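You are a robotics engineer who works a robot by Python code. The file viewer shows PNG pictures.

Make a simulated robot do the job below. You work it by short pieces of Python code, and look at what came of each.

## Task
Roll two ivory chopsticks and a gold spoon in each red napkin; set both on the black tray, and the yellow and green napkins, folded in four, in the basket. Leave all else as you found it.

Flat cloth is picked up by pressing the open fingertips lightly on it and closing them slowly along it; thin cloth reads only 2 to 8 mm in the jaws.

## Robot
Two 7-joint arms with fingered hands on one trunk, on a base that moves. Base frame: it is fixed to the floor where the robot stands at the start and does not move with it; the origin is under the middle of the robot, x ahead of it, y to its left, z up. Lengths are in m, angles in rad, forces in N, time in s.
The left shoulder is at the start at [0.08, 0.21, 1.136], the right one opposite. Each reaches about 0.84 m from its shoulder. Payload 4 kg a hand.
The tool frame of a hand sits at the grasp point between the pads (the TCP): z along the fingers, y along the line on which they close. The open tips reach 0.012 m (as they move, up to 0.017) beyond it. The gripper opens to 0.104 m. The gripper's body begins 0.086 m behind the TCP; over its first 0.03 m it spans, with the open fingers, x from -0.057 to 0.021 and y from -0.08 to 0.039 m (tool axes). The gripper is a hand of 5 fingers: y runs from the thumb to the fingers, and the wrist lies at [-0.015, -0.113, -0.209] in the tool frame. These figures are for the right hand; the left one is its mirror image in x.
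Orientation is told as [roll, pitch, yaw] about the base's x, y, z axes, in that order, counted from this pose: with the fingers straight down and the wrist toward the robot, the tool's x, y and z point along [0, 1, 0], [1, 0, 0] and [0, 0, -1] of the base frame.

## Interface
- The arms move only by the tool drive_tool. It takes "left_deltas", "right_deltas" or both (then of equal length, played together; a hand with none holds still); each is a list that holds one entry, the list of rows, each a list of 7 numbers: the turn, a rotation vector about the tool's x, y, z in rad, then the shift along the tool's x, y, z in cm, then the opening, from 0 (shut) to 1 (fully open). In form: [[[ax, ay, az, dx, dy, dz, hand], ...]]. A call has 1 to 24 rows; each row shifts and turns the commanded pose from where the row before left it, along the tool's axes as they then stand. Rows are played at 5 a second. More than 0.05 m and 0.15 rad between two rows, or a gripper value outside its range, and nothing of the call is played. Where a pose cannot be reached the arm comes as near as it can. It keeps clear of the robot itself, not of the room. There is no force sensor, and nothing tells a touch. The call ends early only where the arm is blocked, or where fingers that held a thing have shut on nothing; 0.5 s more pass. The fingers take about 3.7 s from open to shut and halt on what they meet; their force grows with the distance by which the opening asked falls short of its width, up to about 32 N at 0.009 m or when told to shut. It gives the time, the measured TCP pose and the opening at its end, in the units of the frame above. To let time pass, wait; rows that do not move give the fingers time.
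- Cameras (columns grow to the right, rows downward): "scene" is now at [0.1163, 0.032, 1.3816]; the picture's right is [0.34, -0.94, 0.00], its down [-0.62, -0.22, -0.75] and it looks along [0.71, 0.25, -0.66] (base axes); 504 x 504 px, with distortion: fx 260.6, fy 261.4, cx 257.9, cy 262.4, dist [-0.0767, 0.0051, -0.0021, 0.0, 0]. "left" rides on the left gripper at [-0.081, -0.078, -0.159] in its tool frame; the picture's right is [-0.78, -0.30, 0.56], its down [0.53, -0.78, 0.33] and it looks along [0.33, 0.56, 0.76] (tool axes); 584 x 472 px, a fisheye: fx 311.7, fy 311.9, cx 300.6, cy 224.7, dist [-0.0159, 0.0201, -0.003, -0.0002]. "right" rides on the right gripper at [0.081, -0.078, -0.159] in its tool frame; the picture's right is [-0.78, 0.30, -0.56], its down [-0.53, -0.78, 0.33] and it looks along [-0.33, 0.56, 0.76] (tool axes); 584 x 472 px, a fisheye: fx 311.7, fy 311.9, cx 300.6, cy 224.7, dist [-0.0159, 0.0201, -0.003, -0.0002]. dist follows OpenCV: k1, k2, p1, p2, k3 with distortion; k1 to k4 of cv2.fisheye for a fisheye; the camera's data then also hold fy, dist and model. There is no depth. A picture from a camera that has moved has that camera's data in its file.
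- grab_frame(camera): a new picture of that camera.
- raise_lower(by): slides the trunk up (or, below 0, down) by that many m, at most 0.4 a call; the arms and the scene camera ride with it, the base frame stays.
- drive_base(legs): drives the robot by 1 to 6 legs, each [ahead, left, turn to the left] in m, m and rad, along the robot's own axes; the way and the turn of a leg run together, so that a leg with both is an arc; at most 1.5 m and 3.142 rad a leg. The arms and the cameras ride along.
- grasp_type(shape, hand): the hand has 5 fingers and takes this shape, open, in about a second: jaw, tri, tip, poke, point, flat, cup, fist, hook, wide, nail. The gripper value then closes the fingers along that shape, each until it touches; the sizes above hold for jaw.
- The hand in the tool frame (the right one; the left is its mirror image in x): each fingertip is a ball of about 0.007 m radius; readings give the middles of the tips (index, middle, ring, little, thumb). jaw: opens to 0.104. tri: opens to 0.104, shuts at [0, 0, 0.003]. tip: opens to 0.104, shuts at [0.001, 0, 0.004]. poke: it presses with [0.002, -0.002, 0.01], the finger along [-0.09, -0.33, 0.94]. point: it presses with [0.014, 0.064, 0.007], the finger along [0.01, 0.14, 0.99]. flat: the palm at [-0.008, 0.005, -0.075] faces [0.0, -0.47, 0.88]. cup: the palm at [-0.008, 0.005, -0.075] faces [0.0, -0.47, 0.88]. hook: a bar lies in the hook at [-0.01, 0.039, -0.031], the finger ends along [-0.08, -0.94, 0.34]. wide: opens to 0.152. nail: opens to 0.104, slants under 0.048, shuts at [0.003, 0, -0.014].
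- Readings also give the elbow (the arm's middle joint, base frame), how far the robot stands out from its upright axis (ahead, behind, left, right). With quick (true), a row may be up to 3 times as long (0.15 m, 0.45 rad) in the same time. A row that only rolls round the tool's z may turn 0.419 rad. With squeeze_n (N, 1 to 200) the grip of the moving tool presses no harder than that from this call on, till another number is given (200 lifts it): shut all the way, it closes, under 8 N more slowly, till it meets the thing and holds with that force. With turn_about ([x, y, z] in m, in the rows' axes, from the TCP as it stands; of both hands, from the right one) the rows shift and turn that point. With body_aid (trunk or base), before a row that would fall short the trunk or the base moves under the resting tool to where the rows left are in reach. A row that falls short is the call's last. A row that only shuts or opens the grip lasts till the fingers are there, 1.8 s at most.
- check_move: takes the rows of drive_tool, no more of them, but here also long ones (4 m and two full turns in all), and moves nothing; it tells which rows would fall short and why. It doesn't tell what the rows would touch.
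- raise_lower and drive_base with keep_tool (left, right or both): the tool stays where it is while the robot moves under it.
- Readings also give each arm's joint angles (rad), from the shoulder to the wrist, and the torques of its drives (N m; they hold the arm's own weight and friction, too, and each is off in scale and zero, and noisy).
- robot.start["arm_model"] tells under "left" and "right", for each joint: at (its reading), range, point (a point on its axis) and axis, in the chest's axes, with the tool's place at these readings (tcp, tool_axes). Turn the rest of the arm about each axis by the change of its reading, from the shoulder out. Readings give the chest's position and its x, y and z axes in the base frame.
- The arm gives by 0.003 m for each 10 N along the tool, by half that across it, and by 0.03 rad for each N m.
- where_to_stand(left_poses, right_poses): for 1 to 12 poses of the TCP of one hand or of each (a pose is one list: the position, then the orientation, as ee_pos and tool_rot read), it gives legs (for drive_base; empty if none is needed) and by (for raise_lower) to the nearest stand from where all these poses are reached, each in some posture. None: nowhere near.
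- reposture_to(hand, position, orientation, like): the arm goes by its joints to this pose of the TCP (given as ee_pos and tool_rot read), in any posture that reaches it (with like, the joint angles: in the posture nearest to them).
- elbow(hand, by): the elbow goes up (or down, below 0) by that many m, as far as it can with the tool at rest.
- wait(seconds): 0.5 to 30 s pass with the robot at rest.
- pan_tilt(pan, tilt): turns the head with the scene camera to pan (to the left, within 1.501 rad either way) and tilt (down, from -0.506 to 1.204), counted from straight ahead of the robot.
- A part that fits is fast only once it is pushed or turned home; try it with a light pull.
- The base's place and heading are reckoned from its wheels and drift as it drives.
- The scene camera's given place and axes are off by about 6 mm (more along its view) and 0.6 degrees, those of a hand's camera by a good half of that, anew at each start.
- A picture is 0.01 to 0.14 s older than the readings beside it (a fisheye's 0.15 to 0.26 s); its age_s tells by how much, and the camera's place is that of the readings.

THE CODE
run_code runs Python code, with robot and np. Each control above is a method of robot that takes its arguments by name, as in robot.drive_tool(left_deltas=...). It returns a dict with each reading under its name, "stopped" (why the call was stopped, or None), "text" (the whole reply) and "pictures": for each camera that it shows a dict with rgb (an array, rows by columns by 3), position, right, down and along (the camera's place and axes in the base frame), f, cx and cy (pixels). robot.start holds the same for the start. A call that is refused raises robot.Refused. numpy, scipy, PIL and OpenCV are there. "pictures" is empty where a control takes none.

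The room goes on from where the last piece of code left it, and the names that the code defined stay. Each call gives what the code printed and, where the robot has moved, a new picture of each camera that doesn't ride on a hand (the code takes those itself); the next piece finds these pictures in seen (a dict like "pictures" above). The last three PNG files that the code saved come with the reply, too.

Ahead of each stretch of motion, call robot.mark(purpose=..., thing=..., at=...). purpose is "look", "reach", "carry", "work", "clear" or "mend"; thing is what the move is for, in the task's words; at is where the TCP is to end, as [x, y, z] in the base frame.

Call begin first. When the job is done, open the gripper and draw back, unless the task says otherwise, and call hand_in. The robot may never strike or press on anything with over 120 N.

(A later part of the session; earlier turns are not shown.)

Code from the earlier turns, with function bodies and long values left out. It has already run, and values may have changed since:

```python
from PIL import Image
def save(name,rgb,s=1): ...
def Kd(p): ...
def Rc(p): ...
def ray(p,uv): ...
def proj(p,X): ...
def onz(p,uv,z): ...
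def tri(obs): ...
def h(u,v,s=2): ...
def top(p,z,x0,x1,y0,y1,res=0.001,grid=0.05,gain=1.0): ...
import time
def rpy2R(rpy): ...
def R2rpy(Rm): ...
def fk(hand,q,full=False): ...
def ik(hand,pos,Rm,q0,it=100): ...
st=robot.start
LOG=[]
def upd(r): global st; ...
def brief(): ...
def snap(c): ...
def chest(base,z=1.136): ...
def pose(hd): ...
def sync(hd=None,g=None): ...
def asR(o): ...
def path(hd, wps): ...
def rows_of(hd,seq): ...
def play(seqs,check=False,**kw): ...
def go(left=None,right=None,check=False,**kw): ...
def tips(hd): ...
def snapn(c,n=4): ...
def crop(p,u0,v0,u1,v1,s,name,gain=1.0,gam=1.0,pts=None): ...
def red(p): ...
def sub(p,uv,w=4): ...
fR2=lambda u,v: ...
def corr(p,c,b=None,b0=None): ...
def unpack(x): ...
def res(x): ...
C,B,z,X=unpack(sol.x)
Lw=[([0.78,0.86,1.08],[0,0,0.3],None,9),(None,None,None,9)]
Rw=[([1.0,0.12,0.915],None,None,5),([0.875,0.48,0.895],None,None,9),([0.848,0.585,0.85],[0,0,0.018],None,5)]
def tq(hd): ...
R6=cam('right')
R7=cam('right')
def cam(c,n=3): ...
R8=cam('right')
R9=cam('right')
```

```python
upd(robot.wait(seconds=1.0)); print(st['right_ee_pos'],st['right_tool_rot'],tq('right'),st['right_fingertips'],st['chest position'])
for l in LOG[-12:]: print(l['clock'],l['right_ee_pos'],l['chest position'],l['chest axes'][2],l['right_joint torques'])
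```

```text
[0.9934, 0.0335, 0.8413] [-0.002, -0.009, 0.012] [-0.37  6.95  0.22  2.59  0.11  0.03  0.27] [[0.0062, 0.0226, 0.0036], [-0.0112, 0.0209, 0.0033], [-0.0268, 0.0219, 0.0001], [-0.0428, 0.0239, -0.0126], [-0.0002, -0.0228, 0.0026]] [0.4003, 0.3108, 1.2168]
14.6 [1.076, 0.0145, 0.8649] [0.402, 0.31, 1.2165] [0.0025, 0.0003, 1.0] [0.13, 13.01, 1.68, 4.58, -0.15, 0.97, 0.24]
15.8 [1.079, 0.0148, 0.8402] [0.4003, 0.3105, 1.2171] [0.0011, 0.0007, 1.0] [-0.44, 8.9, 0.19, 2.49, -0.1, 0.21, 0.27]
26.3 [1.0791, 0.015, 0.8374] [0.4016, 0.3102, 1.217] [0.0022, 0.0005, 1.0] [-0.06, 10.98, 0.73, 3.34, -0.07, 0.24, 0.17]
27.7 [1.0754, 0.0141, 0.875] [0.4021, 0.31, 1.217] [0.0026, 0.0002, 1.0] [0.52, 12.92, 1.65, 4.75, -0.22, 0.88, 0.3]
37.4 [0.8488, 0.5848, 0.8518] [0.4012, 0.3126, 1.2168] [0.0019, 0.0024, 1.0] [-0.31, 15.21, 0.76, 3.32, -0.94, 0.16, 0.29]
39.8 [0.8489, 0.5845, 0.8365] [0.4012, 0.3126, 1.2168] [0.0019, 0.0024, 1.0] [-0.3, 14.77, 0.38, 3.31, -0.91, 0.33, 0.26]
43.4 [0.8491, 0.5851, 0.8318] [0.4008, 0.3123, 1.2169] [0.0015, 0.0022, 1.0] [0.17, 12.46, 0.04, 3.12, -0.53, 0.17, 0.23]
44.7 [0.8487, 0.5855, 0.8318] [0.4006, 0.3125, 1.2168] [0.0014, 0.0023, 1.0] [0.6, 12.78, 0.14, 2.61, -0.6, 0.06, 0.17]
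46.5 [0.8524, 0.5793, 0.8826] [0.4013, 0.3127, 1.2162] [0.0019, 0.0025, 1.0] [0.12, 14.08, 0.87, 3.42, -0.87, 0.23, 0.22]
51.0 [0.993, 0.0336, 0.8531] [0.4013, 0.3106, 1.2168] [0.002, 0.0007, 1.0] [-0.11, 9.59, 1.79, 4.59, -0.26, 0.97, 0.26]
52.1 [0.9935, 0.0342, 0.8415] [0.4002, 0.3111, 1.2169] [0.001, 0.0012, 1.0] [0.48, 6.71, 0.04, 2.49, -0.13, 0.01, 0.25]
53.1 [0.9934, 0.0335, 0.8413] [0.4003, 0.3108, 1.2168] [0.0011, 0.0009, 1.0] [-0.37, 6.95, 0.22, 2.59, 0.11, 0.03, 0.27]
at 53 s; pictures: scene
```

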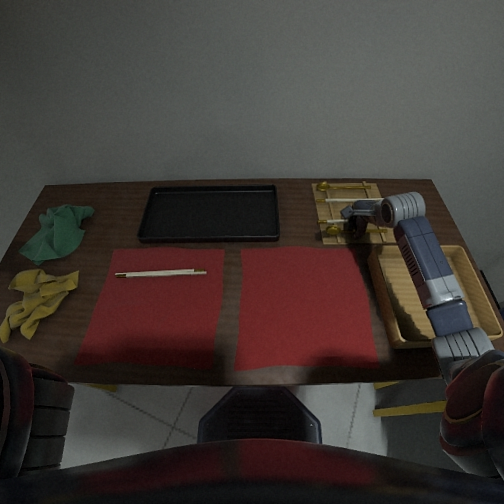

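```python
go(right=[([0.993,0.034,0.836],None,0.12,2),(None,None,0.0,1)]); print(tq('right'),st['right_fingertips'],st['chest axes'][2])
robot.mark(purpose='carry',thing='gold spoon',at=[0.853,0.60,0.84])
go(right=[([0.985,0.04,0.875],None,None,4)]); print(tq('right'),st['right_fingertips'],st['chest axes'][2])
R8=cam('right'); f=crop(R8,60,100,460,440,3,'b.png',1.8,gam=0.8,pts=tips('right'))
Image.fromarray(top(R8,0.833,0.92,1.25,-0.15,0.18,0.0003,0.05,1.8)).save('a.png')
```

```text
right at [0.993  0.0338 0.8372] err mm [ 0.  -0.2  1.2] rot err [ 0.002  0.003 -0.006] w 0.0138 elbow [0.593, -0.052, 0.9829]
[-0.05  9.04  1.22  4.   -0.13  0.49  0.19] [[0.0062, 0.0113, 0.0033], [-0.0111, 0.0114, 0.0027], [-0.0278, 0.0122, 0.0008], [-0.0432, 0.0122, -0.0118], [0.0014, -0.0066, 0.0012]] [0.0018, 0.0008, 1.0]
right at [0.9855 0.0399 0.8756] err mm [ 0.5 -0.1  0.6] rot err [-0.     0.003 -0.006] w 0.0084 elbow [0.598, -0.057, 0.989]
[-0.18 10.37  1.98  4.61 -0.2   0.91  0.27] [[0.0051, 0.0093, 0.0045], [-0.0112, 0.011, 0.0025], [-0.0277, 0.0115, -0.0005], [-0.0423, 0.0089, -0.0119], [0.0017, -0.0075, 0.0022]] [0.0021, 0.0007, 1.0]
at 56 s; pictures: scene, b.png, a.png
```

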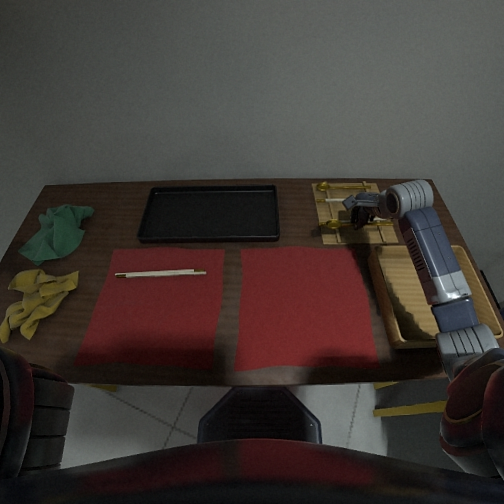

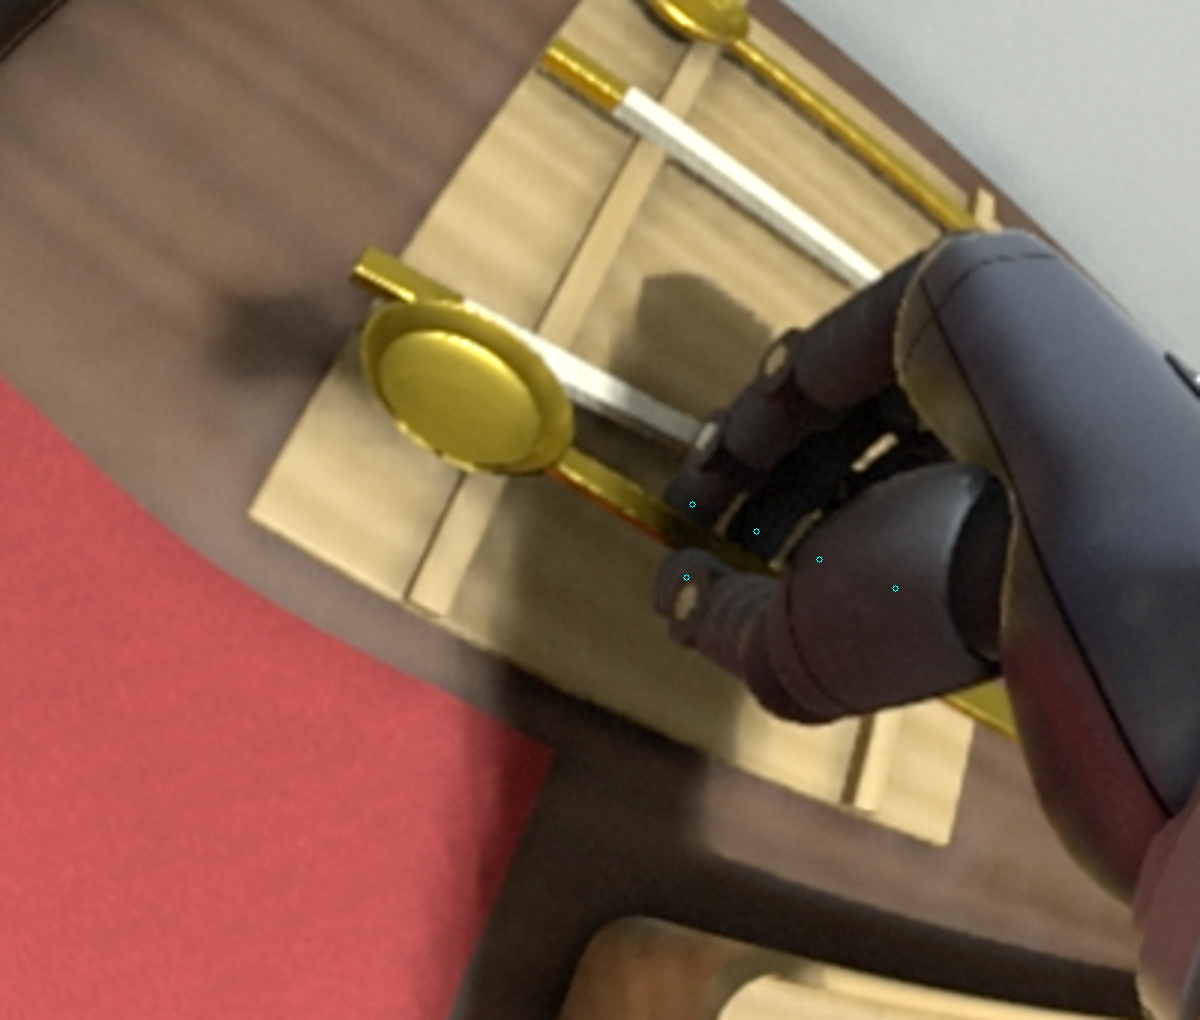

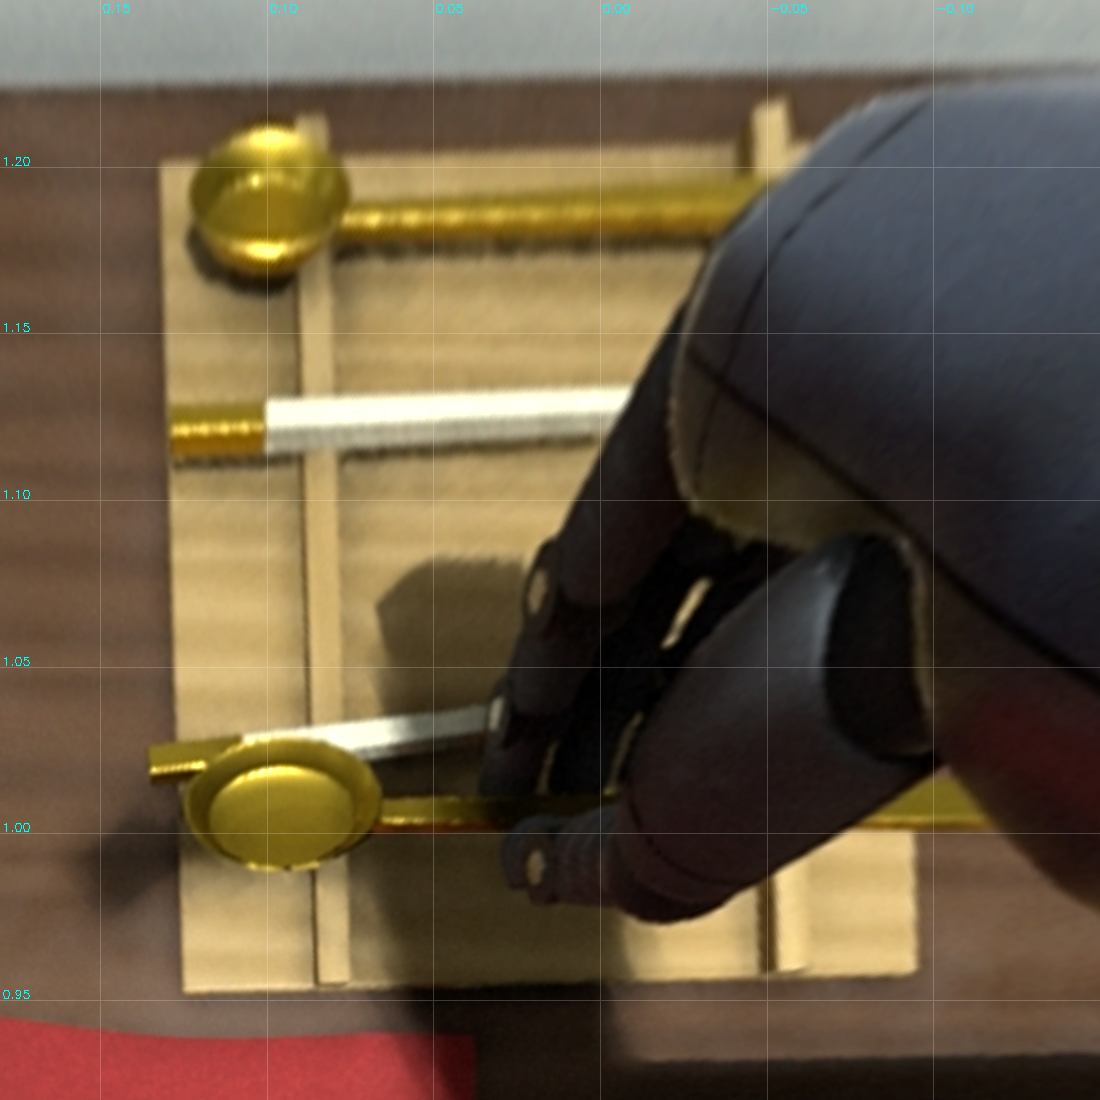

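```python
robot.mark(purpose='carry',thing='gold spoon',at=[0.853,0.572,0.84])
go(right=[([0.94,0.16,0.905],None,None,4),([0.865,0.49,0.89],None,None,8),([0.853,0.572,0.858],[0,0,0.05],None,4),([0.853,0.572,0.8385],None,None,3)]); print(tq('right'),st['right_fingertips'],st['chest axes'][2])
R8=cam('right'); f=crop(R8,60,100,460,440,3,'b.png',1.8,gam=0.8,pts=tips('right'))
Image.fromarray(top(R8,0.826,0.7,1.0,0.4,0.8,0.0004,0.05,1.8)).save('a.png')
```

```text
right at [0.8539 0.5721 0.8408] err mm [0.9 0.1 2.3] rot err [ 0.005  0.002 -0.005] w 0.0054 elbow [0.68, 0.254, 1.054]
[ 0.32 14.01  0.6   4.02 -0.95  0.25  0.24] [[0.0051, 0.0093, 0.0045], [-0.0103, 0.0111, 0.0044], [-0.0277, 0.0118, 0.0001], [-0.043, 0.0067, -0.0119], [0.0017, -0.0075, 0.0022]] [0.0019, 0.0024, 1.0]
at 61 s; pictures: scene, b.png, a.png
```

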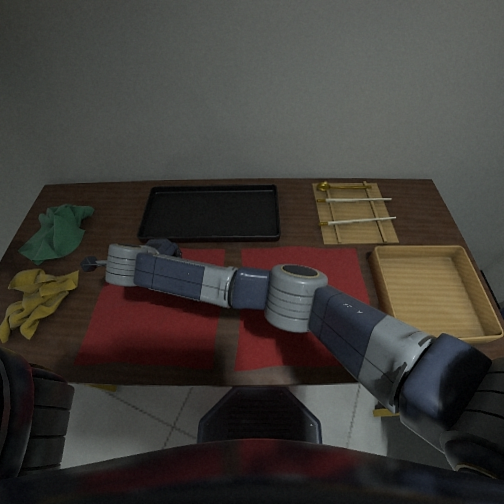

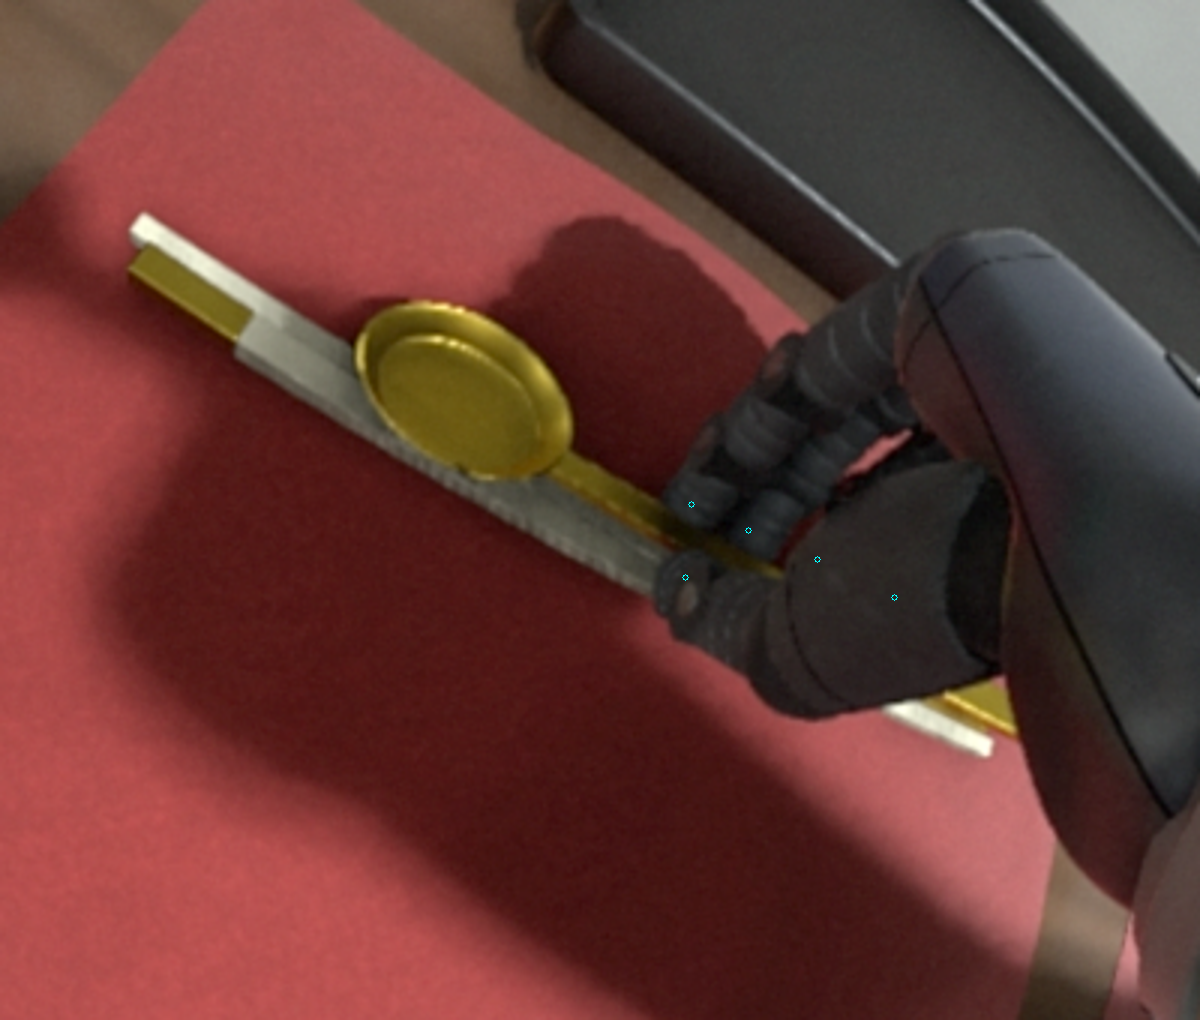

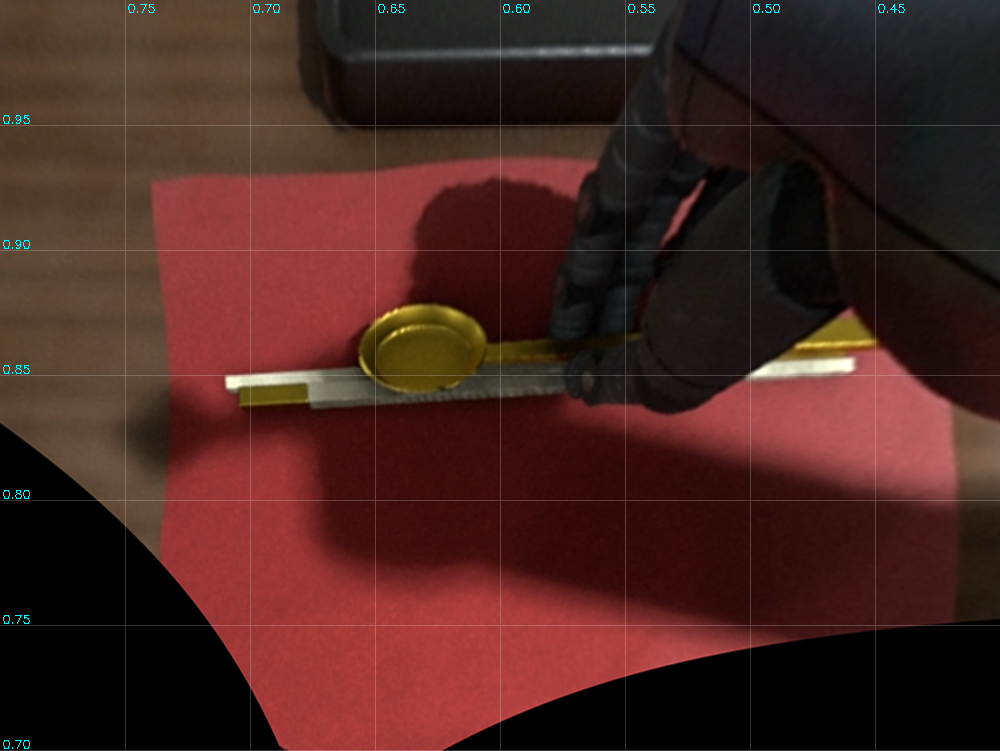

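```python
go(right=[([0.852,0.572,0.834],None,None,2)]); print(tq('right'),st['chest axes'][2])
robot.mark(purpose='clear',thing='gold spoon',at=[0.86,0.56,0.89])
go(right=[(None,None,0.22,1)])
go(right=[([0.855,0.565,0.885],None,0.35,3)])
R9=cam('right'); Image.fromarray(top(R9,0.824,0.7,1.0,0.4,0.8,0.0004,0.05,1.8)).save('a.png')
robot.mark(purpose='reach',thing='two ivory chopsticks',at=[1.08,0.02,0.838])
go(right=[([0.92,0.40,0.915],None,0.6,5),([1.06,0.07,0.90],None,0.95,9),([1.079,0.02,0.868],[0,0,0.06],1.0,4)]); print(st['right_fingertips'])
R8=cam('right'); f=crop(R8,60,100,460,440,3,'b.png',1.8,gam=0.8,pts=tips('right'))
Image.fromarray(top(R8,0.833,0.92,1.25,-0.15,0.18,0.0003,0.05,1.8)).save('c.png')
```

```text
right at [0.8527 0.5722 0.8364] err mm [0.7 0.2 2.4] rot err [ 0.005  0.    -0.005] w 0.0054 elbow [0.679, 0.254, 1.052]
[-0.12 13.54  0.46  3.79 -0.74  0.18  0.26] [0.0019, 0.0024, 1.0]
right at [0.8525 0.572  0.8361] err mm [0.5 0.  2.1] rot err [ 0.005  0.002 -0.005] w 0.0207 elbow [0.679, 0.254, 1.052]
right at [0.8558 0.5641 0.8875] err mm [ 0.8 -0.9  2.5] rot err [ 0.007  0.002 -0.006] w 0.0345 elbow [0.694, 0.245, 1.064]
right at [1.0792 0.0185 0.8678] err mm [ 0.2 -1.5 -0.2] rot err [ 0.009  0.006 -0.004] w 0.1029 elbow [0.67, -0.045, 1.035]
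[[0.0058, 0.057, 0.0025], [-0.0109, 0.0571, 0.0038], [-0.0273, 0.0589, 0.0004], [-0.0425, 0.0551, -0.0173], [-0.0002, -0.0588, 0.0017]]
at 68 s; pictures: scene, a.png, b.png, c.png
```

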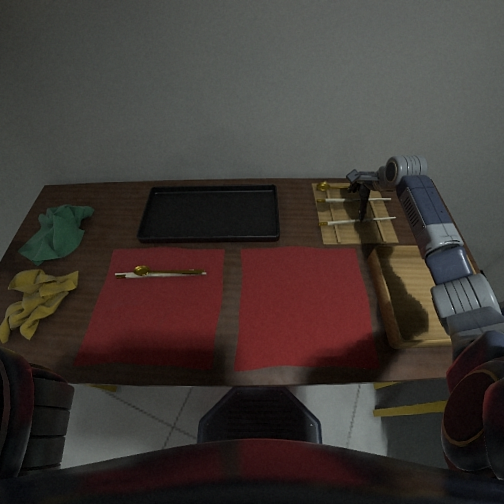

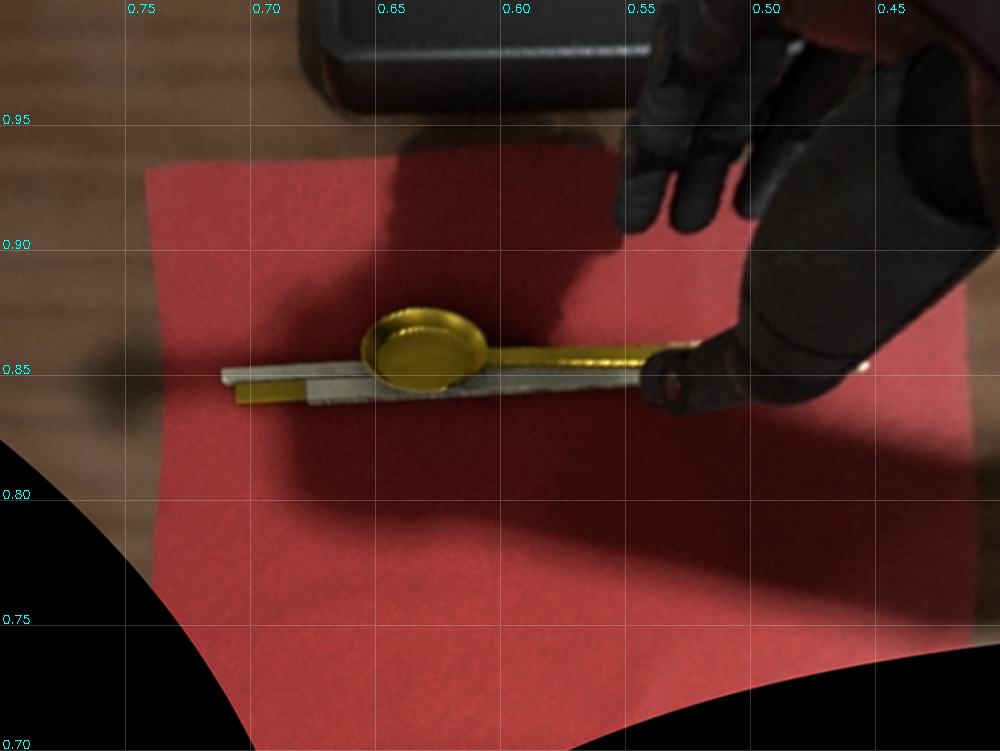

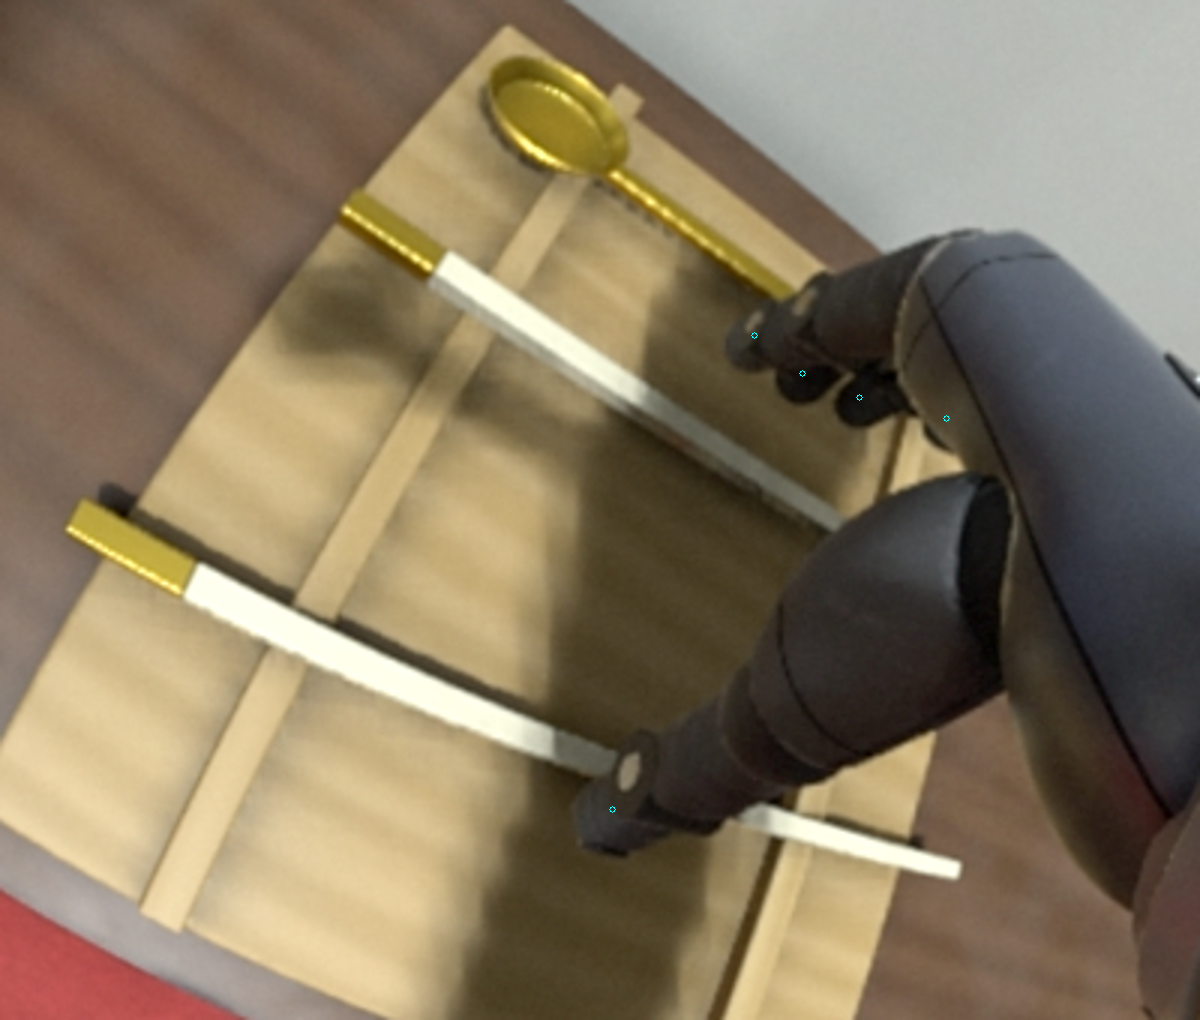

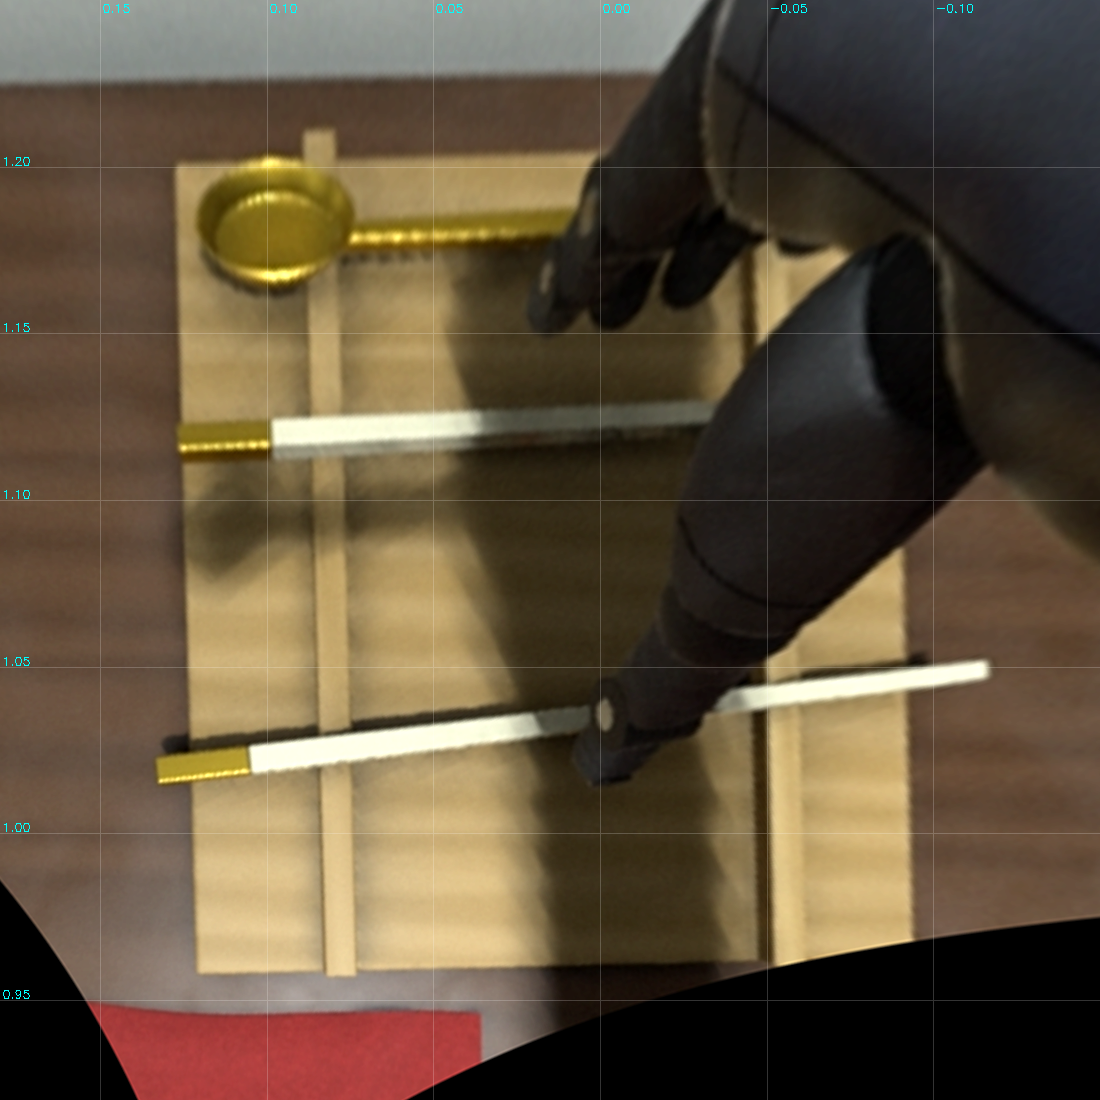

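```python
go(right=[([1.085,0.021,0.8445],[0,0.12,0.07],None,4),([1.072,0.021,0.837],[0,0,0.09],1.0,3)]); print(tq('right'),st['chest axes'][2])
R8=cam('right'); f=crop(R8,60,100,460,440,3,'a.png',1.8,gam=0.8,pts=tips('right'))
EASE=False
go(right=[([1.042,0.021,0.8365],[0,0,0.11],0.2,15),([1.040,0.021,0.8365],None,0.0,4)]); print(tq('right'),st['chest axes'][2],st['right_fingertips'])
EASE=True
R8=cam('right'); f=crop(R8,60,100,460,440,3,'b.png',1.8,gam=0.8,pts=tips('right'))
```

```text
right at [1.0722 0.0202 0.8374] err mm [ 0.2 -0.8  0.4] rot err [ 0.002  0.    -0.003] w 0.1026 elbow [0.661, -0.04, 1.022]
[-0.55 11.32  1.12  3.7  -0.11  0.65  0.22] [0.0021, 0.0007, 1.0]
right at [1.0399 0.0206 0.838 ] err mm [-0.1 -0.4  1.5] rot err [-0.     0.002  0.002] w 0.0123 elbow [0.633, -0.049, 1.005]
[-0.2  10.03  0.91  3.6  -0.02  0.44  0.2 ] [0.0017, 0.0008, 1.0] [[0.006, 0.0134, 0.0037], [-0.0111, 0.0131, 0.0041], [-0.0276, 0.0142, 0.0004], [-0.0433, 0.0103, -0.0131], [0.0002, -0.0098, 0.0013]]
at 91 s; pictures: scene, a.png, b.png
```

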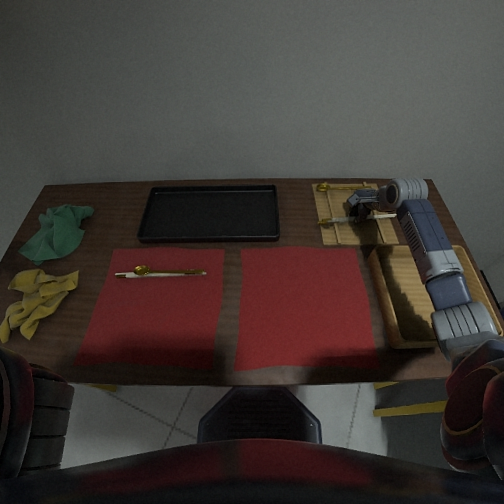

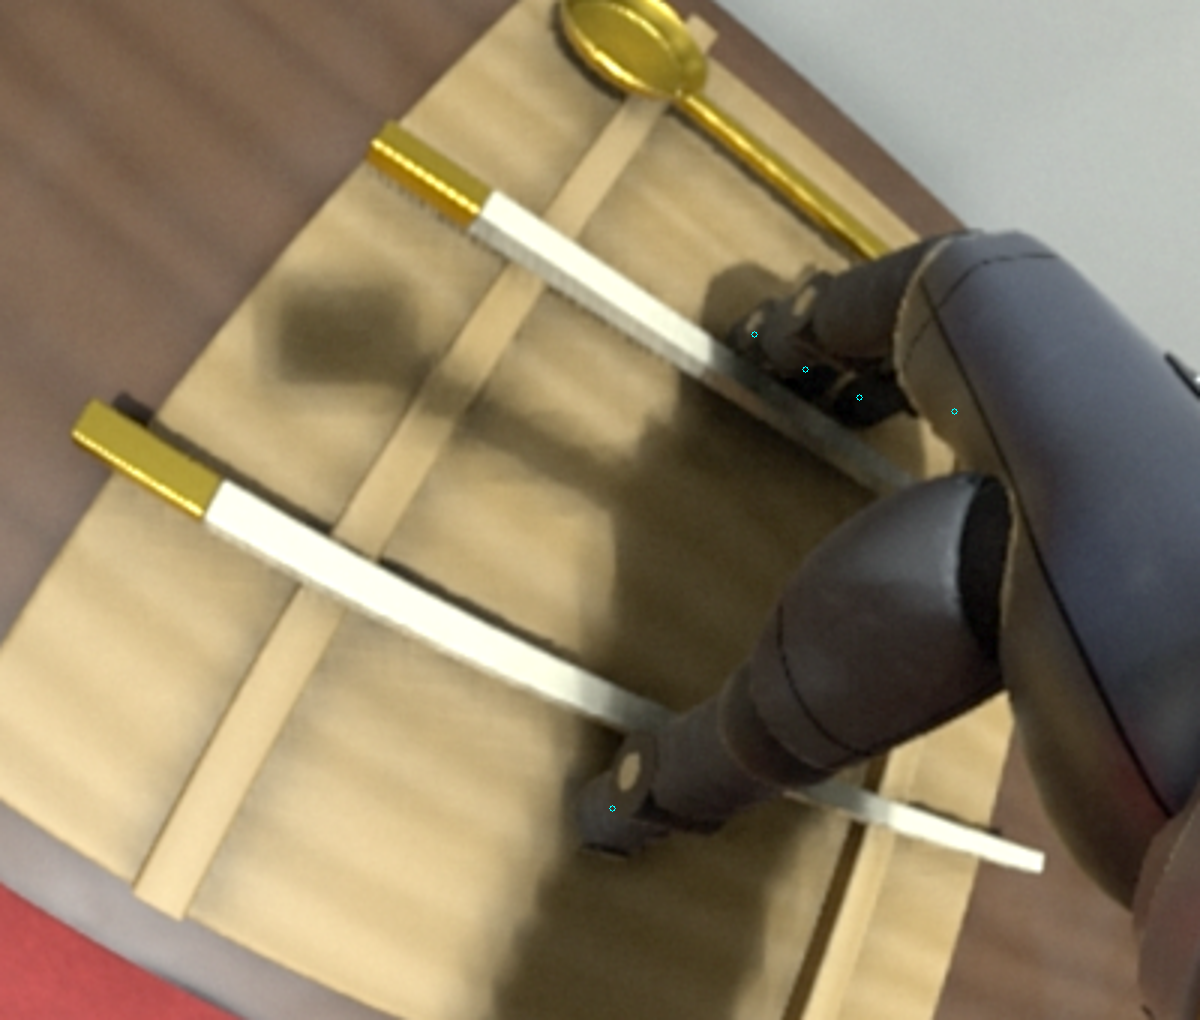

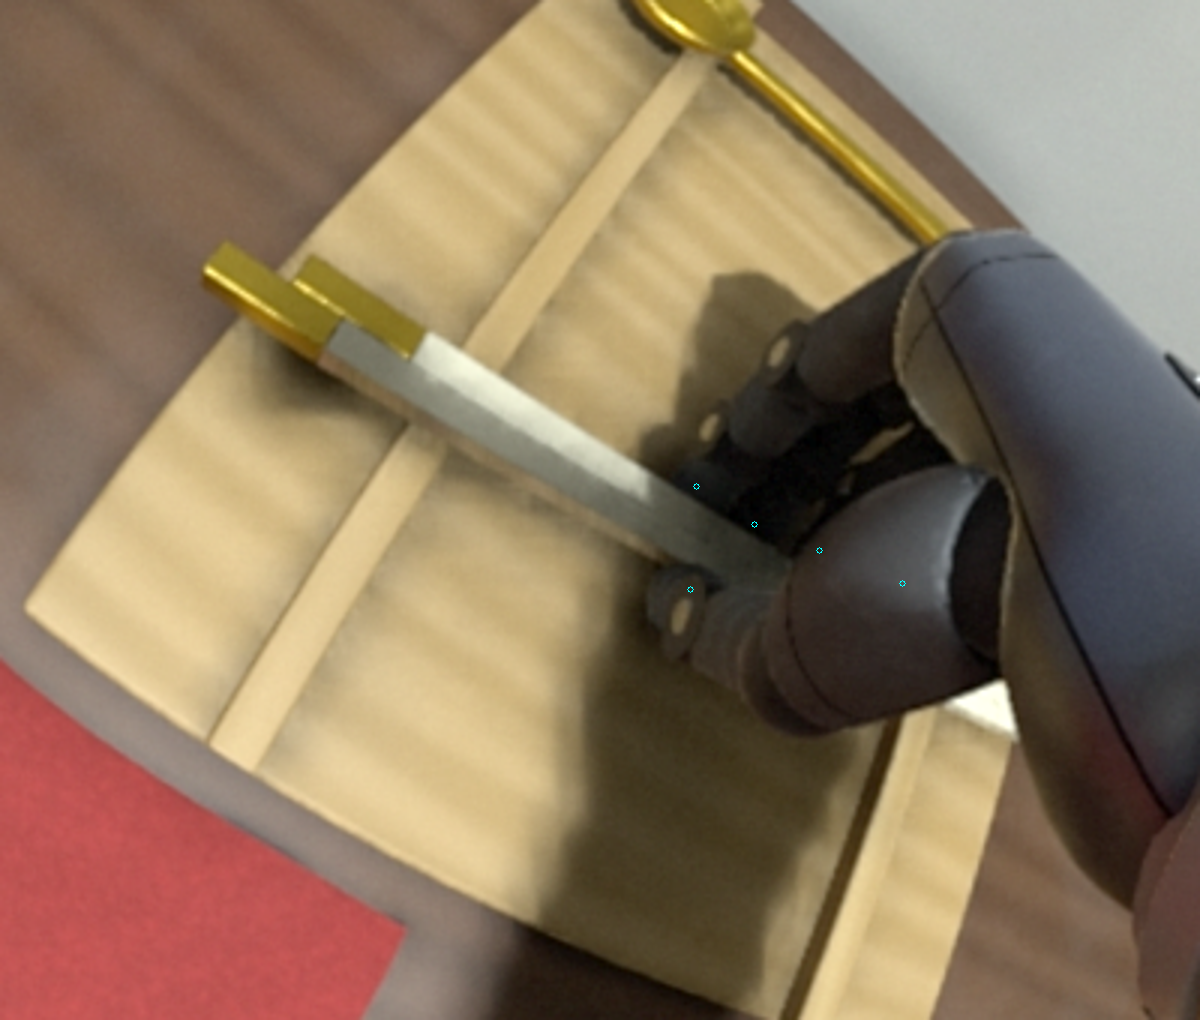

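```python
robot.mark(purpose='carry',thing='two ivory chopsticks',at=[0.853,0.222,0.831])
go(right=[([1.03,0.025,0.875],None,None,3),([0.90,0.18,0.88],[0,0,0.03],None,7),([0.853,0.222,0.85],[0,0,0.01],None,4),([0.853,0.222,0.8325],None,None,3)]); print(tq('right'),st['chest axes'][2],st['right_fingertips'])
R9=cam('right'); Image.fromarray(top(R9,0.829,0.7,1.0,0.0,0.4,0.0004,0.05,1.8)).save('a.png')
```

```text
right at [0.8521 0.2216 0.8336] err mm [-0.9 -0.4  1.1] rot err [-0.002  0.009 -0.003] w 0.0129 elbow [0.521, 0.035, 0.926]
[-0.11  4.02  0.18  5.37 -0.52  0.82  0.23] [0.0016, 0.0013, 1.0] [[0.006, 0.0134, 0.0037], [-0.0111, 0.0131, 0.0041], [-0.0272, 0.0145, 0.0003], [-0.0433, 0.0103, -0.0131], [0.0019, -0.0113, 0.0019]]
at 96 s; pictures: scene, a.png
```

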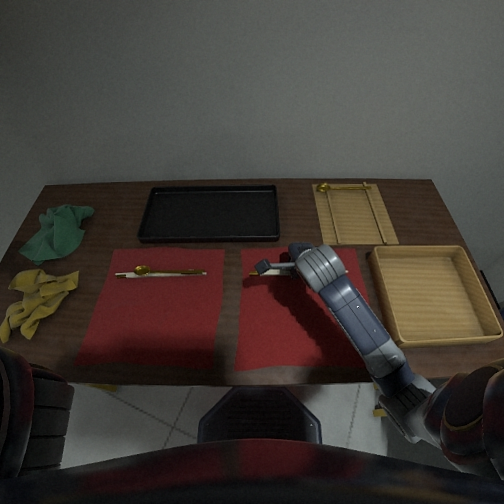

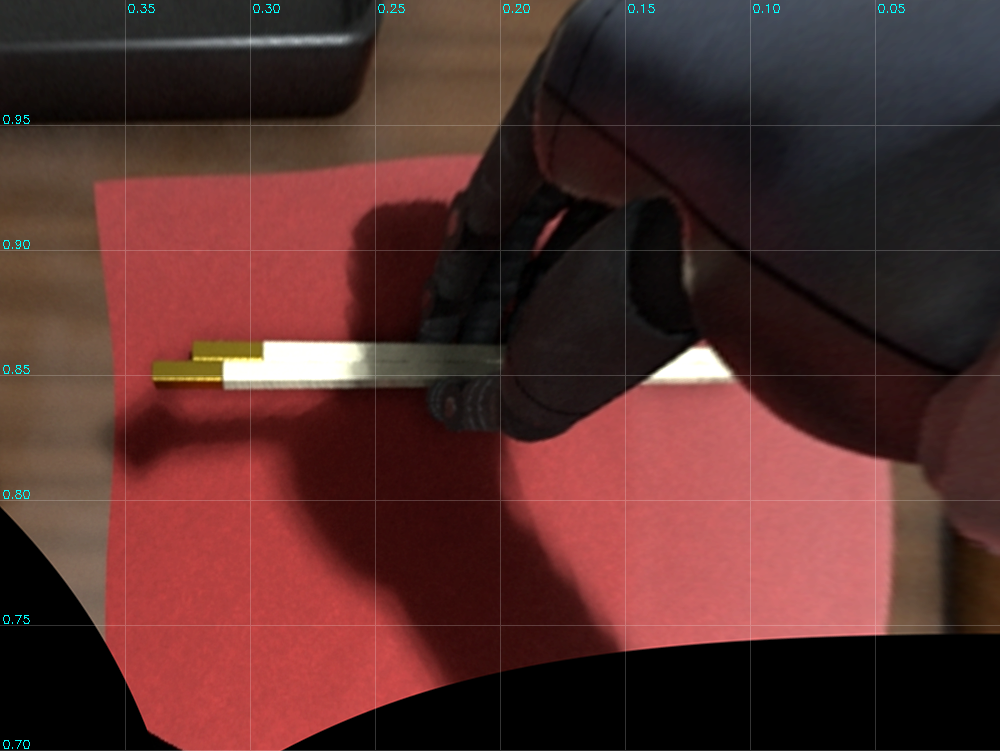

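```python
go(right=[([0.853,0.219,0.8295],None,None,2)]); print(tq('right'),st['chest axes'][2],st['right_fingertips'])
robot.mark(purpose='clear',thing='two ivory chopsticks',at=[0.86,0.21,0.885])
go(right=[(None,None,0.27,1)]); print(tq('right'),st['chest axes'][2],st['right_fingertips'])
robot.mark(purpose='reach',thing='gold spoon',at=[1.18,0.038,0.837])
w=[([0.865,0.215,0.88],None,None,3),([1.12,0.06,0.895],[0,-0.2,0.03],None,9),([1.179,0.038,0.857],[0,-0.24,0.04],None,4)]
go(right=w,check=True)
go(right=w); print(st['right_fingertips'],st['right_joint angles'],st['chest position'])
R8=cam('right'); f=crop(R8,60,100,460,440,3,'b.png',1.8,gam=0.8,pts=tips('right'))
Image.fromarray(top(R8,0.832,0.95,1.28,-0.15,0.18,0.0003,0.05,1.8)).save('c.png')
```

```text
right at [0.8528 0.2195 0.832 ] err mm [-0.2  0.5  2.5] rot err [-0.     0.005 -0.001] w 0.0117 elbow [0.517, 0.036, 0.926]
[ 0.32  3.19 -0.05  4.1  -0.42  0.32  0.16] [0.0014, 0.0014, 1.0] [[0.006, 0.0121, 0.0037], [-0.0107, 0.0132, 0.0028], [-0.0267, 0.0119, 0.0006], [-0.0433, 0.0103, -0.0131], [0.0014, -0.0107, 0.0022]]
right at [0.8528 0.219  0.8319] err mm [-0.2  0.   2.4] rot err [-0.002  0.005 -0.003] w 0.027 elbow [0.517, 0.036, 0.926]
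[ 0.26  3.1  -0.29  3.97 -0.37  0.43  0.23] [0.0014, 0.0013, 1.0] [[0.0067, 0.0187, 0.0037], [-0.0108, 0.0206, 0.004], [-0.0275, 0.0183, 0.0003], [-0.0414, 0.0198, -0.0111], [0.001, -0.0141, 0.0013]]
every row is in reach
right fingertips at the last pose, as now bent (base frame): [[1.197, 0.044, 0.858], [1.199, 0.027, 0.859], [1.196, 0.01, 0.861], [1.196, -0.004, 0.873], [1.167, 0.038, 0.853]]
right at [1.1791 0.0372 0.857 ] err mm [ 0.1 -0.8  0. ] rot err [ 0.002  0.006 -0.002] w 0.0279 elbow [0.719, -0.0, 1.066]
[[0.0055, 0.0207, 0.0046], [-0.0108, 0.0206, 0.004], [-0.028, 0.0225, 0.0005], [-0.0412, 0.0233, -0.012], [-0.0003, -0.0216, 0.003]] [0.339, 1.089, -0.836, 0.463, 0.784, -0.539, -0.068] [0.402, 0.3107, 1.2165]
at 104 s; pictures: scene, b.png, c.png
```

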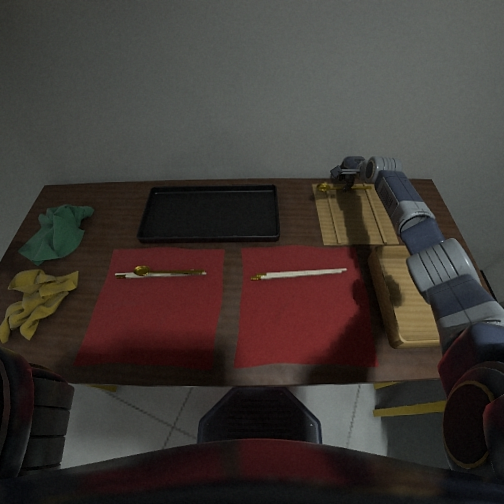

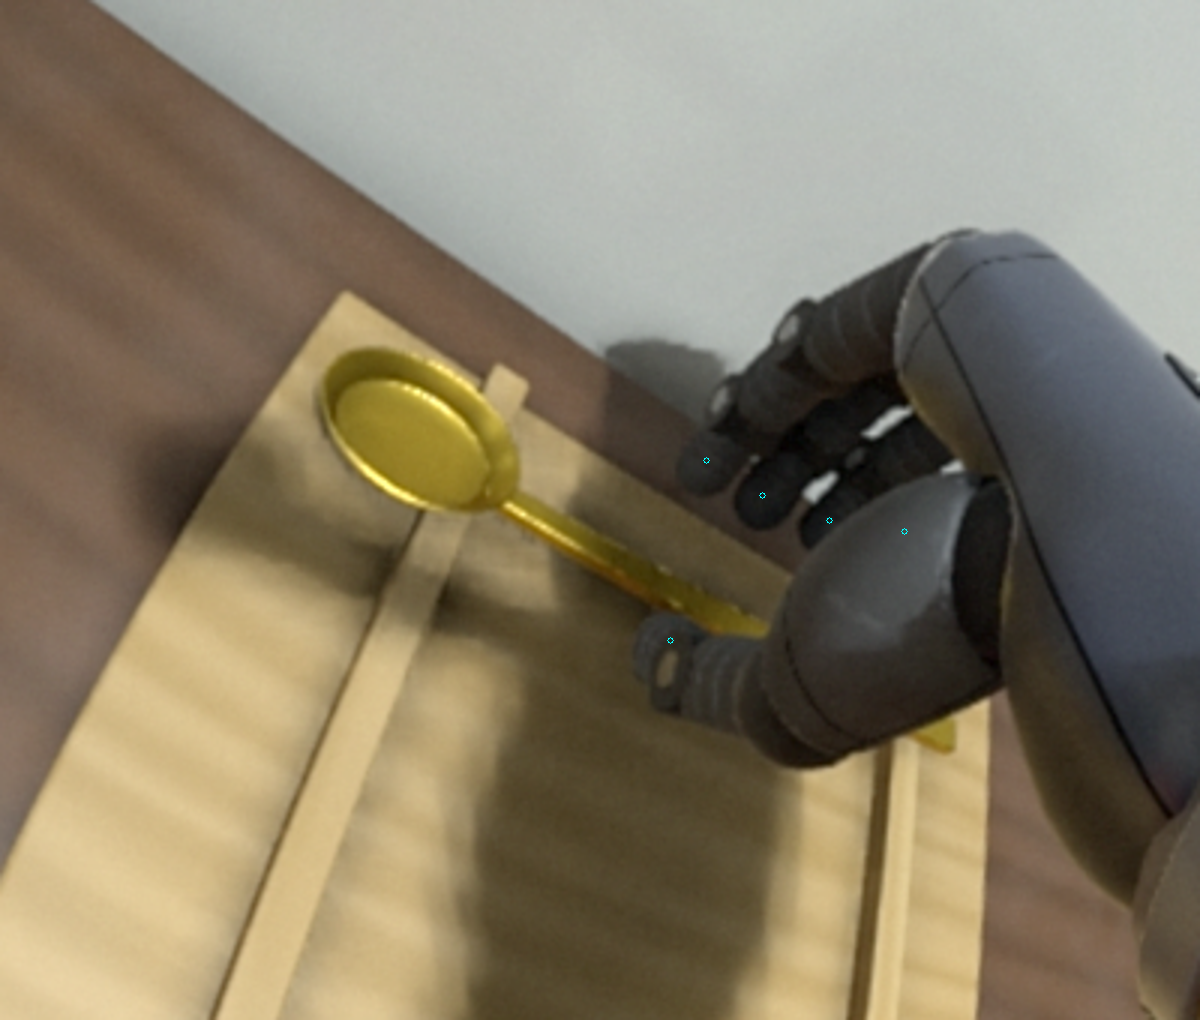

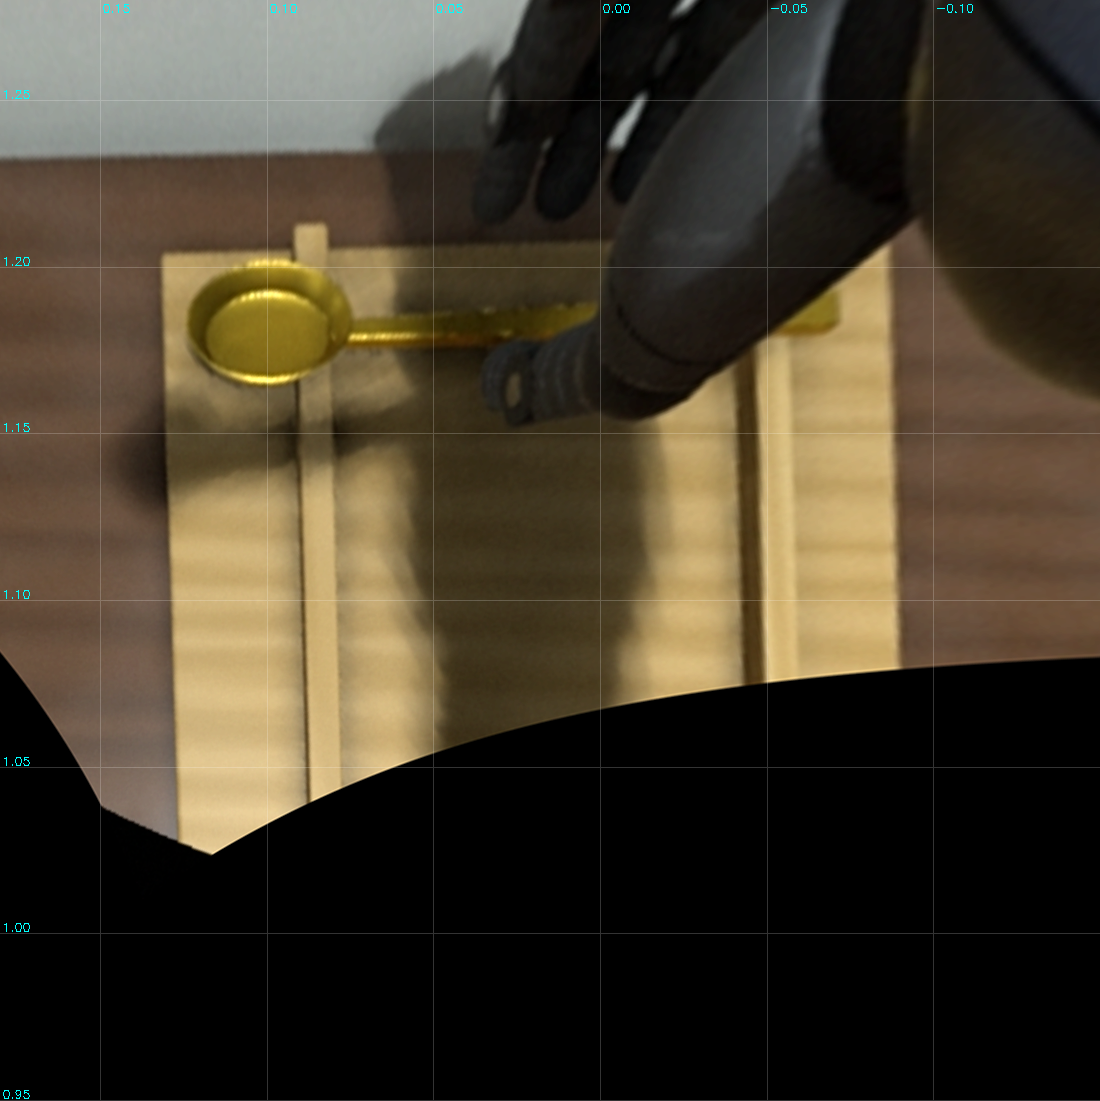

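```python
go(right=[([1.180,0.038,0.838],[0,-0.2,0.04],0.2,4)]); print(tq('right'),st['chest axes'][2],st['right_fingertips'])
go(right=[([1.180,0.038,0.8365],None,0.1,1),(None,None,0.0,1)]); print(tq('right'),st['chest axes'][2],st['right_fingertips'])
robot.mark(purpose='carry',thing='gold spoon',at=[0.855,0.19,0.837])
go(right=[([1.165,0.04,0.875],None,None,4)]); print(st['right_fingertips'])
R8=cam('right'); f=crop(R8,60,100,460,440,3,'b.png',1.8,gam=0.8,pts=tips('right'))
S4=cam('scene'); Image.fromarray(top(S4,0.822,0.55,1.0,0.0,0.8,0.0007,0.05,2.2)).save('a.png')
```

```text
right at [1.1807 0.0379 0.8418] err mm [ 0.7 -0.1  3.8] rot err [ 0.003  0.003 -0.001] w 0.0204 elbow [0.731, 0.016, 1.076]
[-0.41 13.3  -0.44  2.87 -0.05  0.64  0.18] [0.0015, 0.0012, 1.0] [[0.0063, 0.0169, 0.0039], [-0.0104, 0.0167, 0.0036], [-0.0291, 0.0178, 0.0009], [-0.0434, 0.0203, -0.012], [-0.0006, -0.0178, 0.0031]]
right at [1.1805 0.0383 0.8399] err mm [0.5 0.3 3.4] rot err [0.002 0.003 0.   ] w 0.0042 elbow [0.731, 0.016, 1.075]
[-0.02 12.86 -0.45  3.28 -0.01  0.59  0.24] [0.0016, 0.0011, 1.0] [[0.0059, 0.0076, 0.0045], [-0.0116, 0.008, 0.0031], [-0.0278, 0.0069, 0.0009], [-0.0436, 0.0039, -0.0124], [-0.0014, -0.0105, 0.0018]]
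right at [1.1647 0.0393 0.8745] err mm [-0.3 -0.7 -0.5] rot err [ 0.003  0.005 -0.002] w 0.0033 elbow [0.712, -0.012, 1.062]
[[0.0059, 0.0076, 0.0045], [-0.0108, 0.0064, 0.0039], [-0.0281, 0.0052, -0.0001], [-0.0436, 0.0039, -0.0124], [-0.0012, -0.01, 0.0031]]
at 108 s; pictures: scene, b.png, a.png
```

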